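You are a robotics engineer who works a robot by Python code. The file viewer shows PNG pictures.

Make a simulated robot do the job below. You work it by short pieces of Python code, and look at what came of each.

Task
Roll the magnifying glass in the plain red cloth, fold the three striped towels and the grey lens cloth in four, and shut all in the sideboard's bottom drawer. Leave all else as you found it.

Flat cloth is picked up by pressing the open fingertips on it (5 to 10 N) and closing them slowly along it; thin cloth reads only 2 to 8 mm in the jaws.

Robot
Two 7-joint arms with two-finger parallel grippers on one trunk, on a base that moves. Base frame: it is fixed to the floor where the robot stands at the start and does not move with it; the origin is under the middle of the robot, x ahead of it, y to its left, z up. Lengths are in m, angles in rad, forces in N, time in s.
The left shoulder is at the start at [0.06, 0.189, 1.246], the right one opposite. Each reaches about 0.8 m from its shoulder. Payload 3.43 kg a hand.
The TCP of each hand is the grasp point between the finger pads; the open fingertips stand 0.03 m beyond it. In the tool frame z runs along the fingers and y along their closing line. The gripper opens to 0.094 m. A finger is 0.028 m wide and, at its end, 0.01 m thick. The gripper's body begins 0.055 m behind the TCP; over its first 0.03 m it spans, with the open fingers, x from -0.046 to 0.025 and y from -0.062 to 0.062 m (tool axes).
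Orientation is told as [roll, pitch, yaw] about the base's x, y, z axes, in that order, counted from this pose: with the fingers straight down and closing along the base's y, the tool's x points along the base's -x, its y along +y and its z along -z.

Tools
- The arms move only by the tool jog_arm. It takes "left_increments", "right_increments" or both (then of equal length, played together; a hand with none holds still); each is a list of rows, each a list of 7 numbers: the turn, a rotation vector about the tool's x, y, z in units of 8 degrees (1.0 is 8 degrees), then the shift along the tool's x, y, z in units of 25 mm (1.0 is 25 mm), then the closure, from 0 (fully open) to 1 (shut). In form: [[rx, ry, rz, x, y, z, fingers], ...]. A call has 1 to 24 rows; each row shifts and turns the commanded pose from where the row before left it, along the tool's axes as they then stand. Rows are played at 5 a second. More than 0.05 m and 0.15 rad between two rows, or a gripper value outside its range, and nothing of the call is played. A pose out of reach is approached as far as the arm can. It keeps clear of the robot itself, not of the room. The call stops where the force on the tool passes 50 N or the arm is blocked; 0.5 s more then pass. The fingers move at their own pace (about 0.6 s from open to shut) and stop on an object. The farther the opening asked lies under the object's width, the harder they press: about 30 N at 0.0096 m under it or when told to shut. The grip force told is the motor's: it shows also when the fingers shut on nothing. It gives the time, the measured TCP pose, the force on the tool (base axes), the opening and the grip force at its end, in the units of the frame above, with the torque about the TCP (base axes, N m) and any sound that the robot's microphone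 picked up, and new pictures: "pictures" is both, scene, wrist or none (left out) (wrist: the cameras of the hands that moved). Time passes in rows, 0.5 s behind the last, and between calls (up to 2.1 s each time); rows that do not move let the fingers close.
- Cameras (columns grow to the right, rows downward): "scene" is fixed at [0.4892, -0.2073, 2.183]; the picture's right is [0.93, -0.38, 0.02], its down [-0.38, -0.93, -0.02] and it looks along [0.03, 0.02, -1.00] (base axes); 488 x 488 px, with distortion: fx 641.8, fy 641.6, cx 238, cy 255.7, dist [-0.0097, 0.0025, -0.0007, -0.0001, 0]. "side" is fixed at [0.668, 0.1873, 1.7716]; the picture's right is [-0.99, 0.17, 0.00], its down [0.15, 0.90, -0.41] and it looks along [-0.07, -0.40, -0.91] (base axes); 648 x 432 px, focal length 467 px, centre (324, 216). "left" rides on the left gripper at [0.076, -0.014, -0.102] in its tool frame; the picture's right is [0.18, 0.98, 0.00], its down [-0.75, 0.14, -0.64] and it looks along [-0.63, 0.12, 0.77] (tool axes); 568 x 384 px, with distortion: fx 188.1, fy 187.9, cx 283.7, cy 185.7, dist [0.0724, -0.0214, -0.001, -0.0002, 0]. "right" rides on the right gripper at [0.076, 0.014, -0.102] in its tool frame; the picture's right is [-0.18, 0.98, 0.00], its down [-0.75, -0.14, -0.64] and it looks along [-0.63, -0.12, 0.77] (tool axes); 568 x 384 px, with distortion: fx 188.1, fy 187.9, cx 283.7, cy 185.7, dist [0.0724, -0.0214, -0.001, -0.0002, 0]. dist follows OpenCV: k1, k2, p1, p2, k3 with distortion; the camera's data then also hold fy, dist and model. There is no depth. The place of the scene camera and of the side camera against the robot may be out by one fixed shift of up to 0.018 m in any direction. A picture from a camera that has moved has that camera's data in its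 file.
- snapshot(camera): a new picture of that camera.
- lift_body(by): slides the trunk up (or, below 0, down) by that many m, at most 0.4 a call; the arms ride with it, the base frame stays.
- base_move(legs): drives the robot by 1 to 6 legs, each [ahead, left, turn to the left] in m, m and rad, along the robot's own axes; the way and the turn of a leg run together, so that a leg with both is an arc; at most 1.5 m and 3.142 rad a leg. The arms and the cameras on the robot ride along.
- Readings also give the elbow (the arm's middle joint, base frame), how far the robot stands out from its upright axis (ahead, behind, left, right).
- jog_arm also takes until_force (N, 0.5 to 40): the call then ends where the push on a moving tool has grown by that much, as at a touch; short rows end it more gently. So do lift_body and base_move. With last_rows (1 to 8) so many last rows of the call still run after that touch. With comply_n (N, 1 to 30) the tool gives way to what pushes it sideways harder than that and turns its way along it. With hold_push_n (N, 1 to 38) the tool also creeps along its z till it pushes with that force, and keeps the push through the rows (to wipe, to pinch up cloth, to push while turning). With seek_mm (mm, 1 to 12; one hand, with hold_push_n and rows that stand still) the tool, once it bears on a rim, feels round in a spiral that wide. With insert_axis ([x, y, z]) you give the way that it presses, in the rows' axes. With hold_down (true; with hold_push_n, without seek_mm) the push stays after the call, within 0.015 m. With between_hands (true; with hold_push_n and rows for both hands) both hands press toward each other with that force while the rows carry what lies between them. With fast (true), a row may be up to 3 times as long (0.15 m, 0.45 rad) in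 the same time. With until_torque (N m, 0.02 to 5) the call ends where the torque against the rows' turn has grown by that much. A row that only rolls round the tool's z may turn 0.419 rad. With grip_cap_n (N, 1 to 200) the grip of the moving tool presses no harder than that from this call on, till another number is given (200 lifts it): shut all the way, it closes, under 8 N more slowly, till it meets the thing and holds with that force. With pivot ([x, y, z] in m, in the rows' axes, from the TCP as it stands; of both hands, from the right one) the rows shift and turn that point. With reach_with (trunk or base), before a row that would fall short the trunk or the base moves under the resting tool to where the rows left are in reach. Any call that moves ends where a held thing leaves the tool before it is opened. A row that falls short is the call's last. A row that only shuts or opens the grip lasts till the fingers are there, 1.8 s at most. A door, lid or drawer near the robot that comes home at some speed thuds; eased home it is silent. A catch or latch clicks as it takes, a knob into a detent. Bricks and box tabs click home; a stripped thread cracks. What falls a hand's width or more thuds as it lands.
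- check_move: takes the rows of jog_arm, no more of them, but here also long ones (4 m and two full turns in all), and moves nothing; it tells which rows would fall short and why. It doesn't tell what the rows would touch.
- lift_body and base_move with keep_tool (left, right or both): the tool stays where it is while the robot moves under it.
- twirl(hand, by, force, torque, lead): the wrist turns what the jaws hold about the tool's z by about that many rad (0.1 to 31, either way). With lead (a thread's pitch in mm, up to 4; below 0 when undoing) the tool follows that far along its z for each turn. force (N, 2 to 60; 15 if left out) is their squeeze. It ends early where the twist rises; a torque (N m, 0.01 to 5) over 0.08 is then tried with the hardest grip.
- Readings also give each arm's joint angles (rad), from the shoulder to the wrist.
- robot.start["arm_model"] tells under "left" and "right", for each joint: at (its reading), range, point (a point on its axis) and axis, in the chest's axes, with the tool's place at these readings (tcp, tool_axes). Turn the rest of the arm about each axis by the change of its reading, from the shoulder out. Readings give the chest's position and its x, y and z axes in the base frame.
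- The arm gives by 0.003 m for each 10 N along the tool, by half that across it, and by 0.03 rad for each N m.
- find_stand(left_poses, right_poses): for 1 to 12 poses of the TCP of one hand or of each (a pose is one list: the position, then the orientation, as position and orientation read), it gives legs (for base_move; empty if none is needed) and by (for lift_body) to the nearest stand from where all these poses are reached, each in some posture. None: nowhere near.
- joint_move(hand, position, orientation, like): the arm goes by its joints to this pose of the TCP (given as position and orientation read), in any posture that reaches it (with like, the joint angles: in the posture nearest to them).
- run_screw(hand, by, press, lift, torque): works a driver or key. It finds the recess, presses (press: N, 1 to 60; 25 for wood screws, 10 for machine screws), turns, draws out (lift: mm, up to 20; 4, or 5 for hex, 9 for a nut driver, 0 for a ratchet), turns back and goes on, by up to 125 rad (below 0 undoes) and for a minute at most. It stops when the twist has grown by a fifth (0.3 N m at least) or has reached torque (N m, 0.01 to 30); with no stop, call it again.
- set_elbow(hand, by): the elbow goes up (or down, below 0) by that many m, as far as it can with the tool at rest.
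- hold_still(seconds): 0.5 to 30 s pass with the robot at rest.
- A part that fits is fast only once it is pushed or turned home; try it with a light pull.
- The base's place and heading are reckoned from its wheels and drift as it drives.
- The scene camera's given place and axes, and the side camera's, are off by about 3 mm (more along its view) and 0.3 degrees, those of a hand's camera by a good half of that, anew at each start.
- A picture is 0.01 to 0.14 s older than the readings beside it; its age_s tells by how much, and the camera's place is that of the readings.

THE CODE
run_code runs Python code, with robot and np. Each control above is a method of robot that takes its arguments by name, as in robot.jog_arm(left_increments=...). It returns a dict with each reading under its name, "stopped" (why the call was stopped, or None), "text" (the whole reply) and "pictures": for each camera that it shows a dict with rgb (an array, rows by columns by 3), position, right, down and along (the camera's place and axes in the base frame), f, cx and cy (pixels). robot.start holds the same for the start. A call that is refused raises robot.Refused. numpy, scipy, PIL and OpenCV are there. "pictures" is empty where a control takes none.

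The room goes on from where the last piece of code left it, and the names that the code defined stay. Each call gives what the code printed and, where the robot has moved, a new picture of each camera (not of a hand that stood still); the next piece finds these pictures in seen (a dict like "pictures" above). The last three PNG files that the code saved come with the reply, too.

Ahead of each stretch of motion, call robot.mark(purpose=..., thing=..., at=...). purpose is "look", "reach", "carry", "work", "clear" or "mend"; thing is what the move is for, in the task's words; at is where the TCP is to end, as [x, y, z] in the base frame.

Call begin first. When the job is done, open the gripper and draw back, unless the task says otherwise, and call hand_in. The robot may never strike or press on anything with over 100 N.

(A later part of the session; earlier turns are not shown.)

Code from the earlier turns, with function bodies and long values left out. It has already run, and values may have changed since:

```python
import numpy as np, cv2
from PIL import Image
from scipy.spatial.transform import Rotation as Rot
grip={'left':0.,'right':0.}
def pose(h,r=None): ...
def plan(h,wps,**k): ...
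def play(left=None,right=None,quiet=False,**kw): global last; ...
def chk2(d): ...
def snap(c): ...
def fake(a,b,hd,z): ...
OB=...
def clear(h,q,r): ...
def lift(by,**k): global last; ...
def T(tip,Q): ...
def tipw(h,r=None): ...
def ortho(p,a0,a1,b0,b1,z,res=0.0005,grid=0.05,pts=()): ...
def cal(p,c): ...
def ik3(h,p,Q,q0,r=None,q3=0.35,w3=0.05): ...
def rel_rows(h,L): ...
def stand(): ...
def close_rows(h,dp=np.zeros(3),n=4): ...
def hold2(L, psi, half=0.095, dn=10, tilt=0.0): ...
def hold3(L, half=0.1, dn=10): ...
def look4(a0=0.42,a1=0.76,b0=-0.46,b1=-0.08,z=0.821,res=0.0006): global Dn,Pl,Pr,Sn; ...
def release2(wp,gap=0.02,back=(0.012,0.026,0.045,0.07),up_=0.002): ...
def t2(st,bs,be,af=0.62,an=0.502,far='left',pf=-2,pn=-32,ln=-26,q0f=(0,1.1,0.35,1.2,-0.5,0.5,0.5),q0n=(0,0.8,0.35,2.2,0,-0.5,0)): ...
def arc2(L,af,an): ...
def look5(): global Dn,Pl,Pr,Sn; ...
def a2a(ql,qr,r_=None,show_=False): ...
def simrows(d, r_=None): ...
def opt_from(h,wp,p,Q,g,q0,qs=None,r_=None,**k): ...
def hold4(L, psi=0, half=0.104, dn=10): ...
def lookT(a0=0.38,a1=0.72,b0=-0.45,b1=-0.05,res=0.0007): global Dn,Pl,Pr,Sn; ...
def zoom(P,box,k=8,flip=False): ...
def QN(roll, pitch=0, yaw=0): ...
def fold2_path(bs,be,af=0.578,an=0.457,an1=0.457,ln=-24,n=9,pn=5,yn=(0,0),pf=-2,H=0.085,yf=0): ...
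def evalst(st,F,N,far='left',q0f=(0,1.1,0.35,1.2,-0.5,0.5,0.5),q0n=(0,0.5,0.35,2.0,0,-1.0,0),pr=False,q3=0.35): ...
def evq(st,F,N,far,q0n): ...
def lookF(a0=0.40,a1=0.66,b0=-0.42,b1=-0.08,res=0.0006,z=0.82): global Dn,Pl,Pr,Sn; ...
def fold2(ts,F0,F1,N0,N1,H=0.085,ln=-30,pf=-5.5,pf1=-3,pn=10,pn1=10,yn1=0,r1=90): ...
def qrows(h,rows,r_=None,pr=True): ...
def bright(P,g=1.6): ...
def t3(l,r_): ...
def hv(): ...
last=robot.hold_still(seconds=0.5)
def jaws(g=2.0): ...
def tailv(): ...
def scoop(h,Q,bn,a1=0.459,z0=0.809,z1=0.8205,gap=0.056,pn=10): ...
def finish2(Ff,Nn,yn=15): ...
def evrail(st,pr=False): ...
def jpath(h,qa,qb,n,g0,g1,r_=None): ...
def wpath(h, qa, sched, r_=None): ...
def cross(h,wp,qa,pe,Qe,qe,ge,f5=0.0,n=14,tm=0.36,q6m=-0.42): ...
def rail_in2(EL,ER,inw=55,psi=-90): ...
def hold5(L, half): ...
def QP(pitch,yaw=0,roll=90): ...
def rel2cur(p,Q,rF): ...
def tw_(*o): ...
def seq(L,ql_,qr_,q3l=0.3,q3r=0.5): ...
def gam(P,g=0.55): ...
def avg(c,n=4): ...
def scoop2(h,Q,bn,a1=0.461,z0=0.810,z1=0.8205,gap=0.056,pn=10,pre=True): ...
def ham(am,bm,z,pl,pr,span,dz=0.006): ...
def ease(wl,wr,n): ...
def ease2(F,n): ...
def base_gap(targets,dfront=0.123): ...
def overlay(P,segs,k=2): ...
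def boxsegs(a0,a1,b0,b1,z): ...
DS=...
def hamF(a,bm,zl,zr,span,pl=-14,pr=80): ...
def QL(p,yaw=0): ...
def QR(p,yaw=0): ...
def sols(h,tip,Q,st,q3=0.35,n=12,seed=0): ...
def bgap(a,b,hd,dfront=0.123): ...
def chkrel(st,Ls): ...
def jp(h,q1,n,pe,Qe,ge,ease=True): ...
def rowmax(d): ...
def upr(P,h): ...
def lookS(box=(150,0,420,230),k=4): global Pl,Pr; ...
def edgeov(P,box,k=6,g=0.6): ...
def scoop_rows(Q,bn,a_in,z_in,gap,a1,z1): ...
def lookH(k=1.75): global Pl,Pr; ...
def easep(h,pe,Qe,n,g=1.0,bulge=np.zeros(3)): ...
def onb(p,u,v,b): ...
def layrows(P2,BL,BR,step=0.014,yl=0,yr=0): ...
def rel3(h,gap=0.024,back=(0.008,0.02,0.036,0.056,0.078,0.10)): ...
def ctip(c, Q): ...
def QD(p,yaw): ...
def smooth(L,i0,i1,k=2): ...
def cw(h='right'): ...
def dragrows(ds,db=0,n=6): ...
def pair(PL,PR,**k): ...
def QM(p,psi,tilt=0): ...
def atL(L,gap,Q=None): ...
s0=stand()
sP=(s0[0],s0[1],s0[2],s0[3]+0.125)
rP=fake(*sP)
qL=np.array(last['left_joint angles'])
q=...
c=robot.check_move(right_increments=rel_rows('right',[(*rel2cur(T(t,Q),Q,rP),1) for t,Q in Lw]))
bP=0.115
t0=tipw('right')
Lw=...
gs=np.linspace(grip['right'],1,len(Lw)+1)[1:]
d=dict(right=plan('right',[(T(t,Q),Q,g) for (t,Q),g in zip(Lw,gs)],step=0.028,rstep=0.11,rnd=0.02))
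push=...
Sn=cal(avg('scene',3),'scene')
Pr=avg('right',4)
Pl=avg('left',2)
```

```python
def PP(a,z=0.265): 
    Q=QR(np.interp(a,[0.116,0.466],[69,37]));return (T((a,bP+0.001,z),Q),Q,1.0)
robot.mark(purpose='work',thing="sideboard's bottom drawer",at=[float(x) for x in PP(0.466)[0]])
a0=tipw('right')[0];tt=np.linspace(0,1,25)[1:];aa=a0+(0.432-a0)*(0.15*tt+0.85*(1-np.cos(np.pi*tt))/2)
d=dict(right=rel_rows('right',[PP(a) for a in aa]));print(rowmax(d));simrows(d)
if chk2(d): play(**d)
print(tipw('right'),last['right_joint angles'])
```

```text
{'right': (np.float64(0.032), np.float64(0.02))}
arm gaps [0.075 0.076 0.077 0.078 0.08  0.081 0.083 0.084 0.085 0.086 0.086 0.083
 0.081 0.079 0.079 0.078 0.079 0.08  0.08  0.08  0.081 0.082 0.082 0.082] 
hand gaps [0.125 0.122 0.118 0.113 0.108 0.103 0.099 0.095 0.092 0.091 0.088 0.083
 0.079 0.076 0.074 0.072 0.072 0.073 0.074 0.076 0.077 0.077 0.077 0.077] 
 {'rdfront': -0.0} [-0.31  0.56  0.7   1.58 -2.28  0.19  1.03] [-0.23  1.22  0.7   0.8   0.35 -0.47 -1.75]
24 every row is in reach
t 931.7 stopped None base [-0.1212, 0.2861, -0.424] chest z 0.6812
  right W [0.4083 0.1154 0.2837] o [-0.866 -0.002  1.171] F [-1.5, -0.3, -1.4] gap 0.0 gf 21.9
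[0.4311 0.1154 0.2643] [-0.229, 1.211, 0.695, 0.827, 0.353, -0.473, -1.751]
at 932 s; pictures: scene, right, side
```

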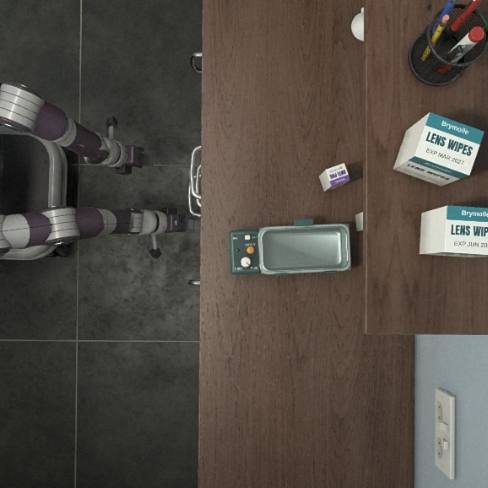

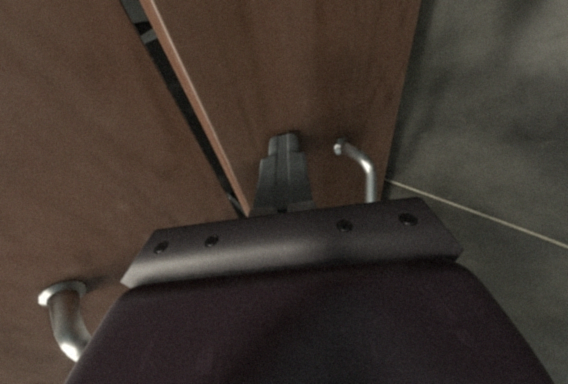

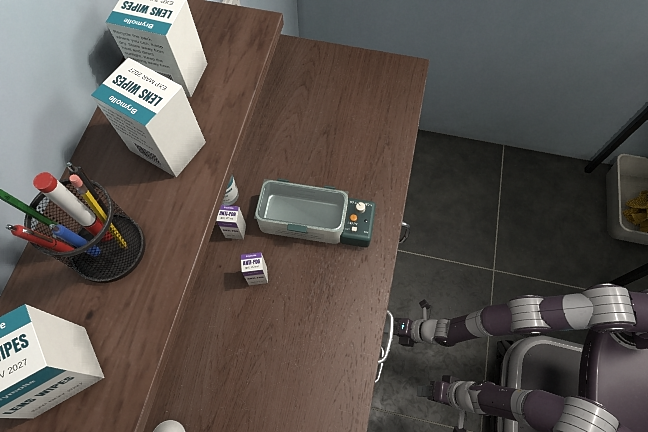

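```python
a0=tipw('right')[0];aa=list(np.linspace(a0,0.456,6)[1:])+list(np.linspace(0.456,0.478,10)[1:])
d=dict(right=rel_rows('right',[PP(a) for a in aa]))
if chk2(d): play(**d,until_force=9)
print(tipw('right'),last['right_joint angles']);print([l for l in last['text'].split('\n') if 'sound' in l.lower() or 'stops so far' in l])
Pr=avg('right',4);Pl=avg('left',3)
Image.fromarray(np.hstack([gam(Pl,0.7)['rgb'],gam(Pr,0.7)['rgb']])).resize((1988,672),Image.BICUBIC).save('a.png')
```

```text
14 every row is in reach
t 934.6 stopped stopped in row 12 (right hand): the force on the tool changed by as much as was asked; the commanded pose now lies on the row's line, as far along as the tool got base [-0.1212, 0.2861, -0.424] chest z 0.6812
  right W [0.4431 0.115  0.2832] o [-0.928  0.     1.173] F [-3.0, -0.5, 2.3] gap 0.0 gf 22.1
  ! heard: click
[0.4672 0.115  0.2652] [-0.216, 1.354, 0.578, 0.702, 0.368, -0.442, -1.789]
['stops so far: 2, the hardest at 72 N']
at 935 s; pictures: scene, right, side, a.png
```

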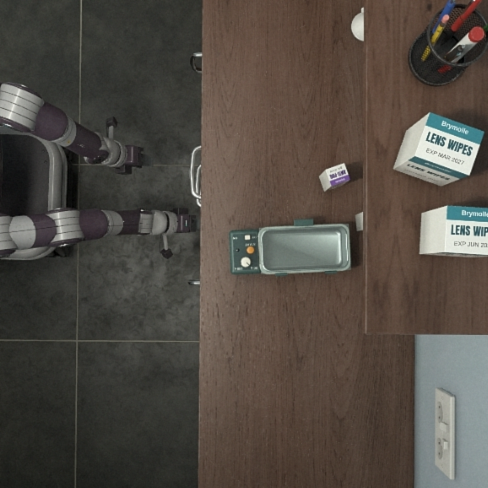

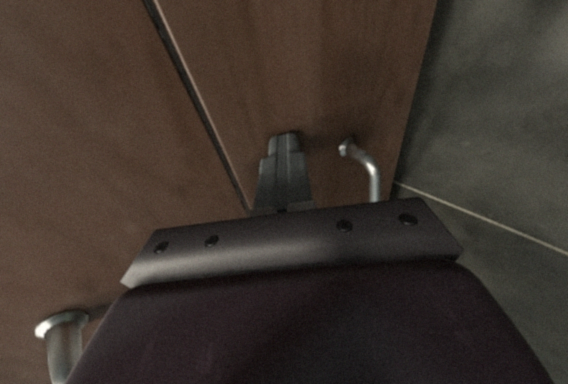

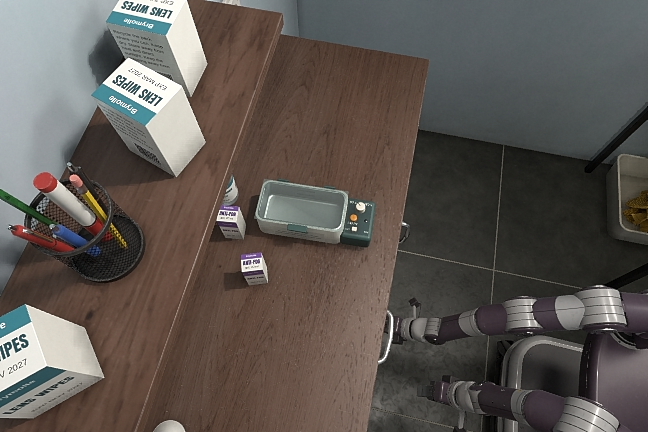

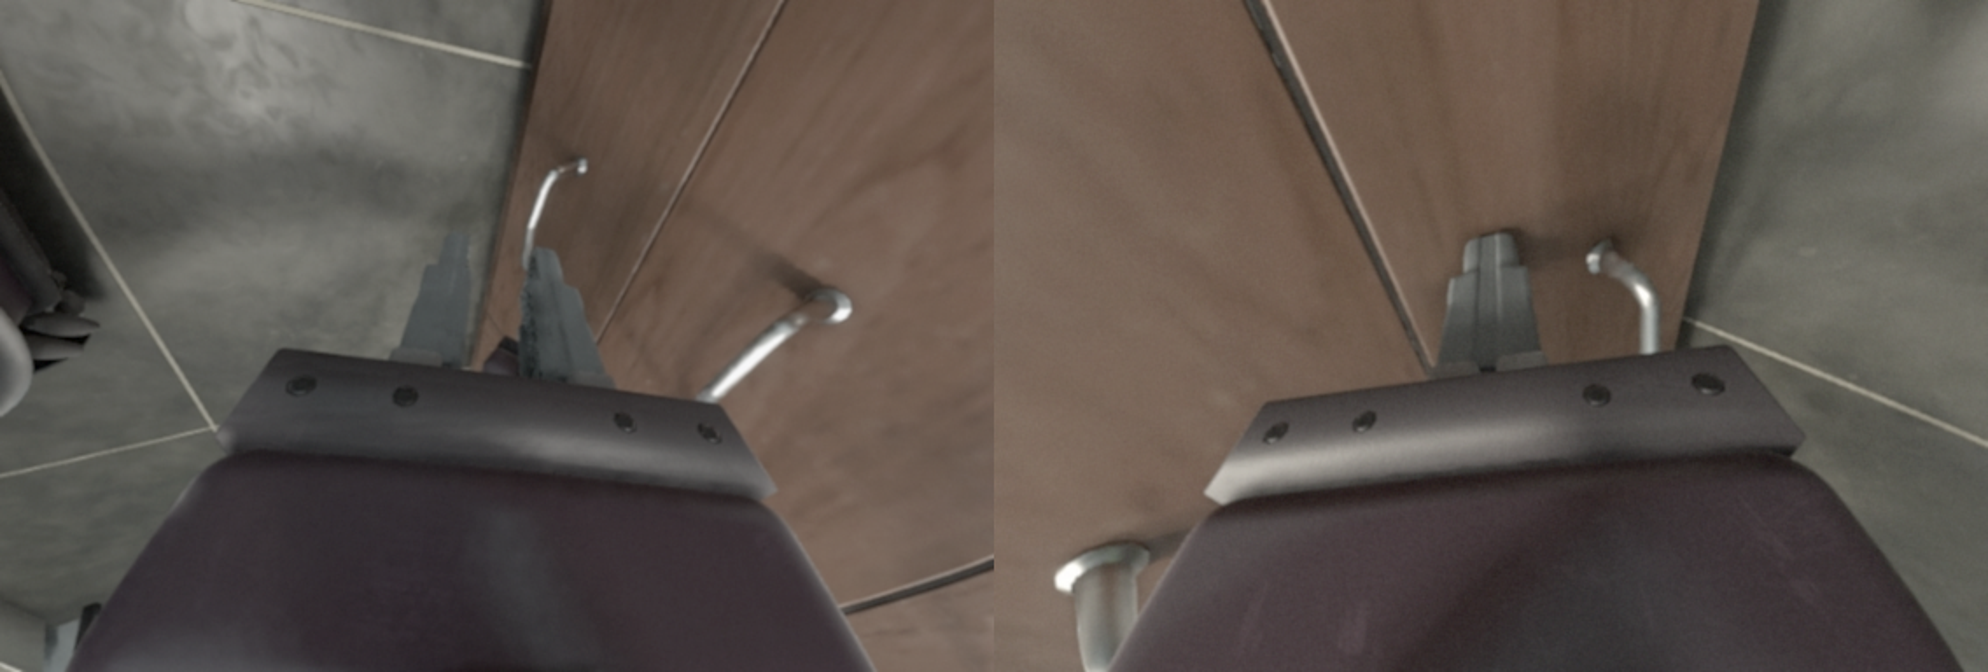

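```python
robot.mark(purpose='clear',thing="sideboard's bottom drawer",at=[float(x) for x in T((0.29,0.10,0.36),QR(52))])
pl,Ql=pose('left');pr_,Qr=pose('right');pe,Qe=T((0.29,0.10,0.36),QR(52)),QR(52);rv=Rot.from_matrix(Qr.T@Qe).as_rotvec()
Lr=[];Ll=[]
for t in np.linspace(0,1,11)[1:]:
    u=0.3*t+0.7*(1-np.cos(np.pi*t))/2;o=np.clip((u-0.15)/0.7,0,1)
    Lr.append((pr_+(pe-pr_)*u,Qr@Rot.from_rotvec(rv*u).as_matrix(),1-o));Ll.append((pl,Ql,grip['left']*(1-o)))
d=dict(left=rel_rows('left',Ll),right=rel_rows('right',Lr));print(rowmax(d));simrows(d)
if chk2(d): play(**d)
Pr=avg('right',4);Pl=avg('left',3)
Image.fromarray(np.hstack([gam(Pl,0.7)['rgb'],gam(Pr,0.7)['rgb']])).resize((1988,672),Image.BICUBIC).save('a.png')
S_0,D_0=robot.start['pictures']['scene']['rgb'],robot.start['pictures']['side']['rgb']
S_1,D_1=snap('scene')['rgb'],snap('side')['rgb']
Image.fromarray(np.vstack([np.hstack([np.pad(D,((0,56),(0,0),(0,0))),S]) for S,D in((S_0,D_0),(S_1,D_1))])).resize((1704,1464),Image.BICUBIC).save('c.png')
```

```text
{'left': (np.float64(0.0), np.float64(0.0)), 'right': (np.float64(0.037), np.float64(0.028))}
arm gaps [0.085 0.083 0.082 0.08  0.08  0.08  0.081 0.082 0.085 0.085] 
hand gaps [0.078 0.077 0.077 0.077 0.08  0.083 0.088 0.091 0.093 0.094] 
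 {'rsb': 0.04, 'rh2': 0.041} [-0.31  0.57  0.69  1.58 -2.27  0.19  1.02] [-0.25  0.49  0.97  1.5   0.29 -0.49 -1.66]
10 every row is in reach
t 937.1 stopped None base [-0.1212, 0.2861, -0.424] chest z 0.6812
  left W [0.2732 0.2867 0.399 ] o [ 0.451  0.    -1.969] F [0.1, 1.4, 1.3] gap 0.0941 gf 0.1
  right W [0.2716 0.101  0.3834] o [-0.665  0.     1.173] F [-0.2, -0.5, 0.3] gap 0.0941 gf 0.0
at 937 s; pictures: scene, right, left, side, a.png, c.png
```

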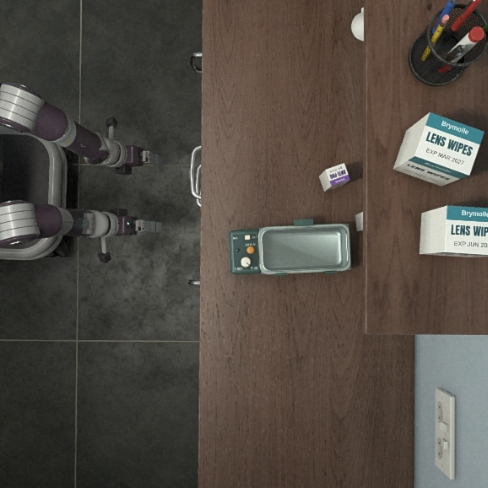

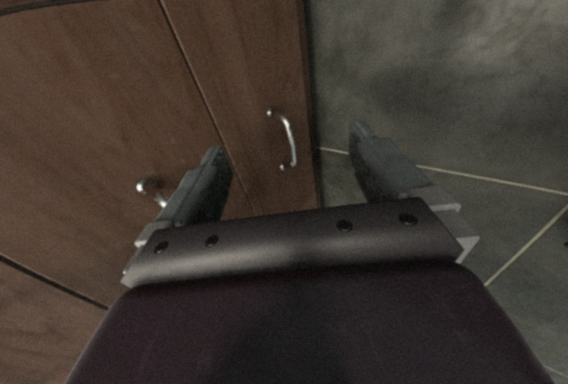

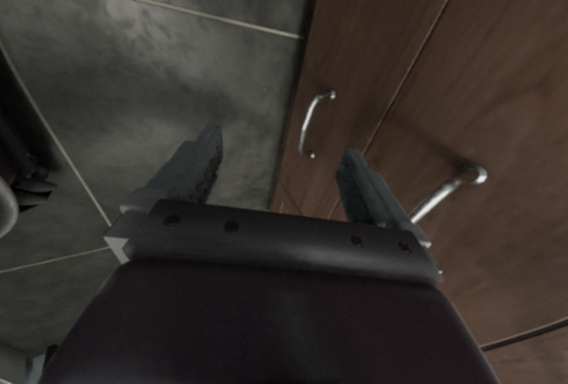

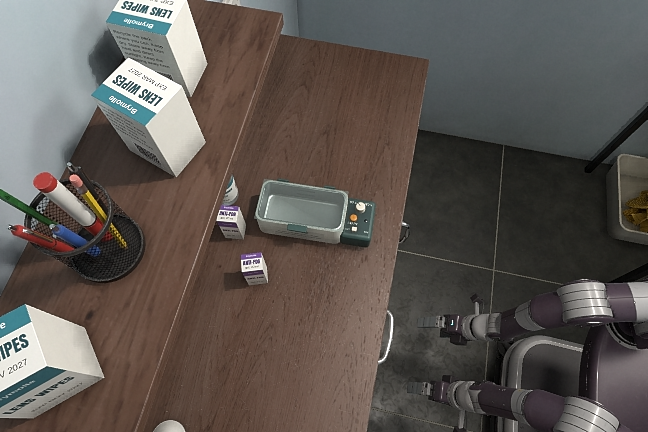

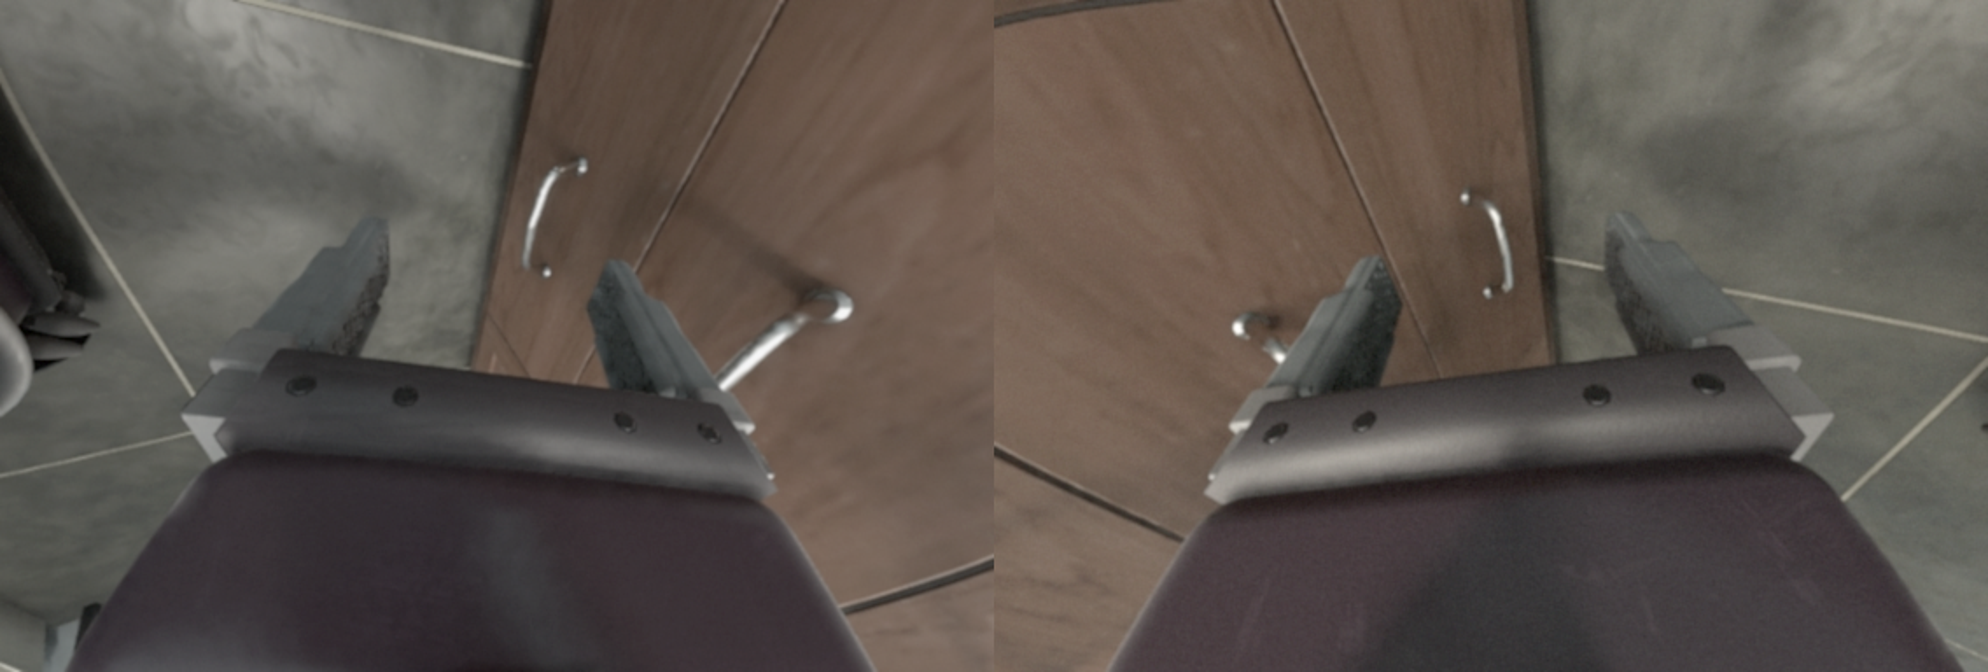

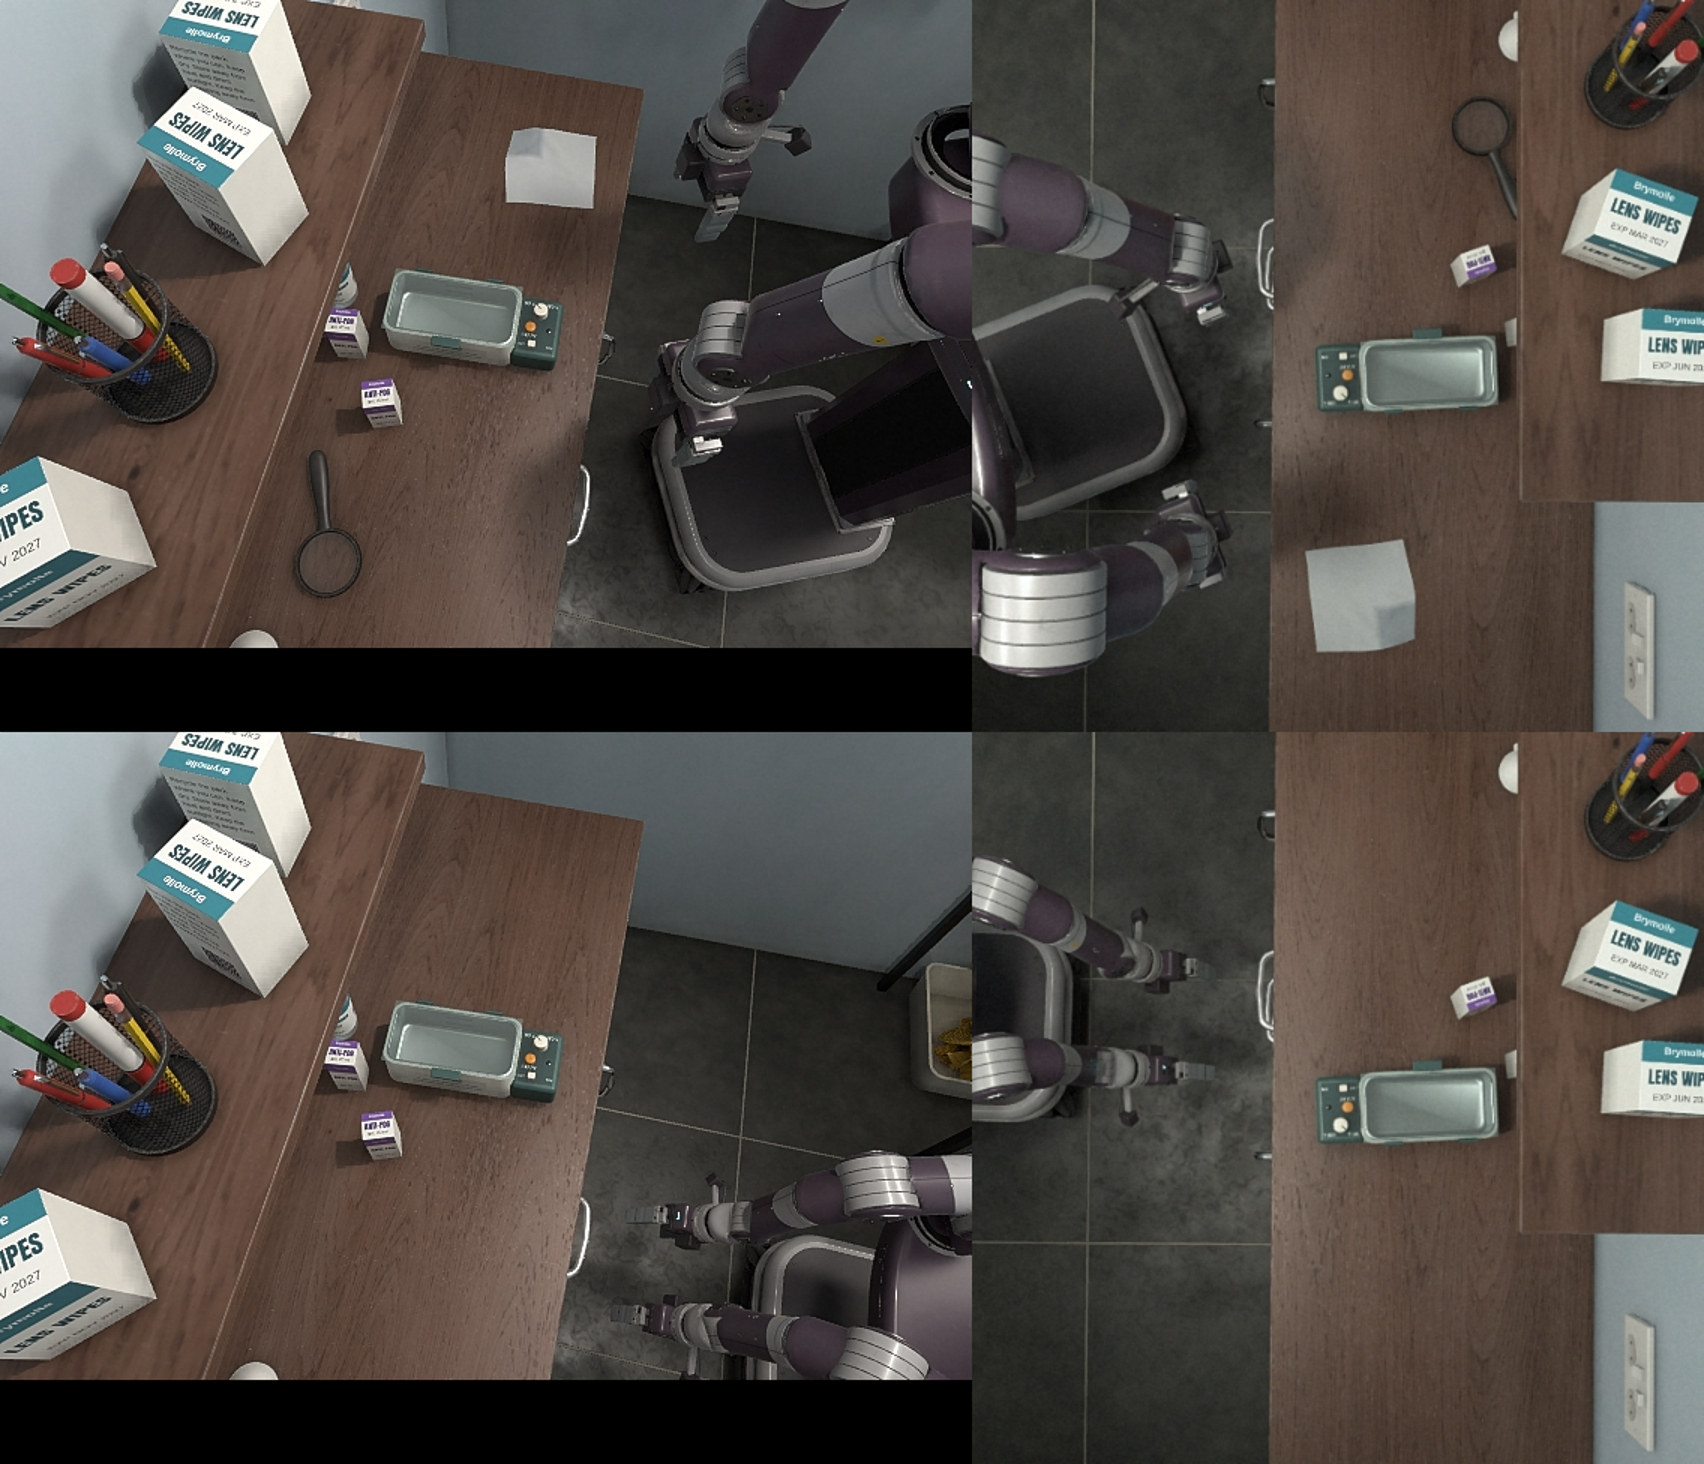

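Request:
hand_in()

```text
Handed in.
```

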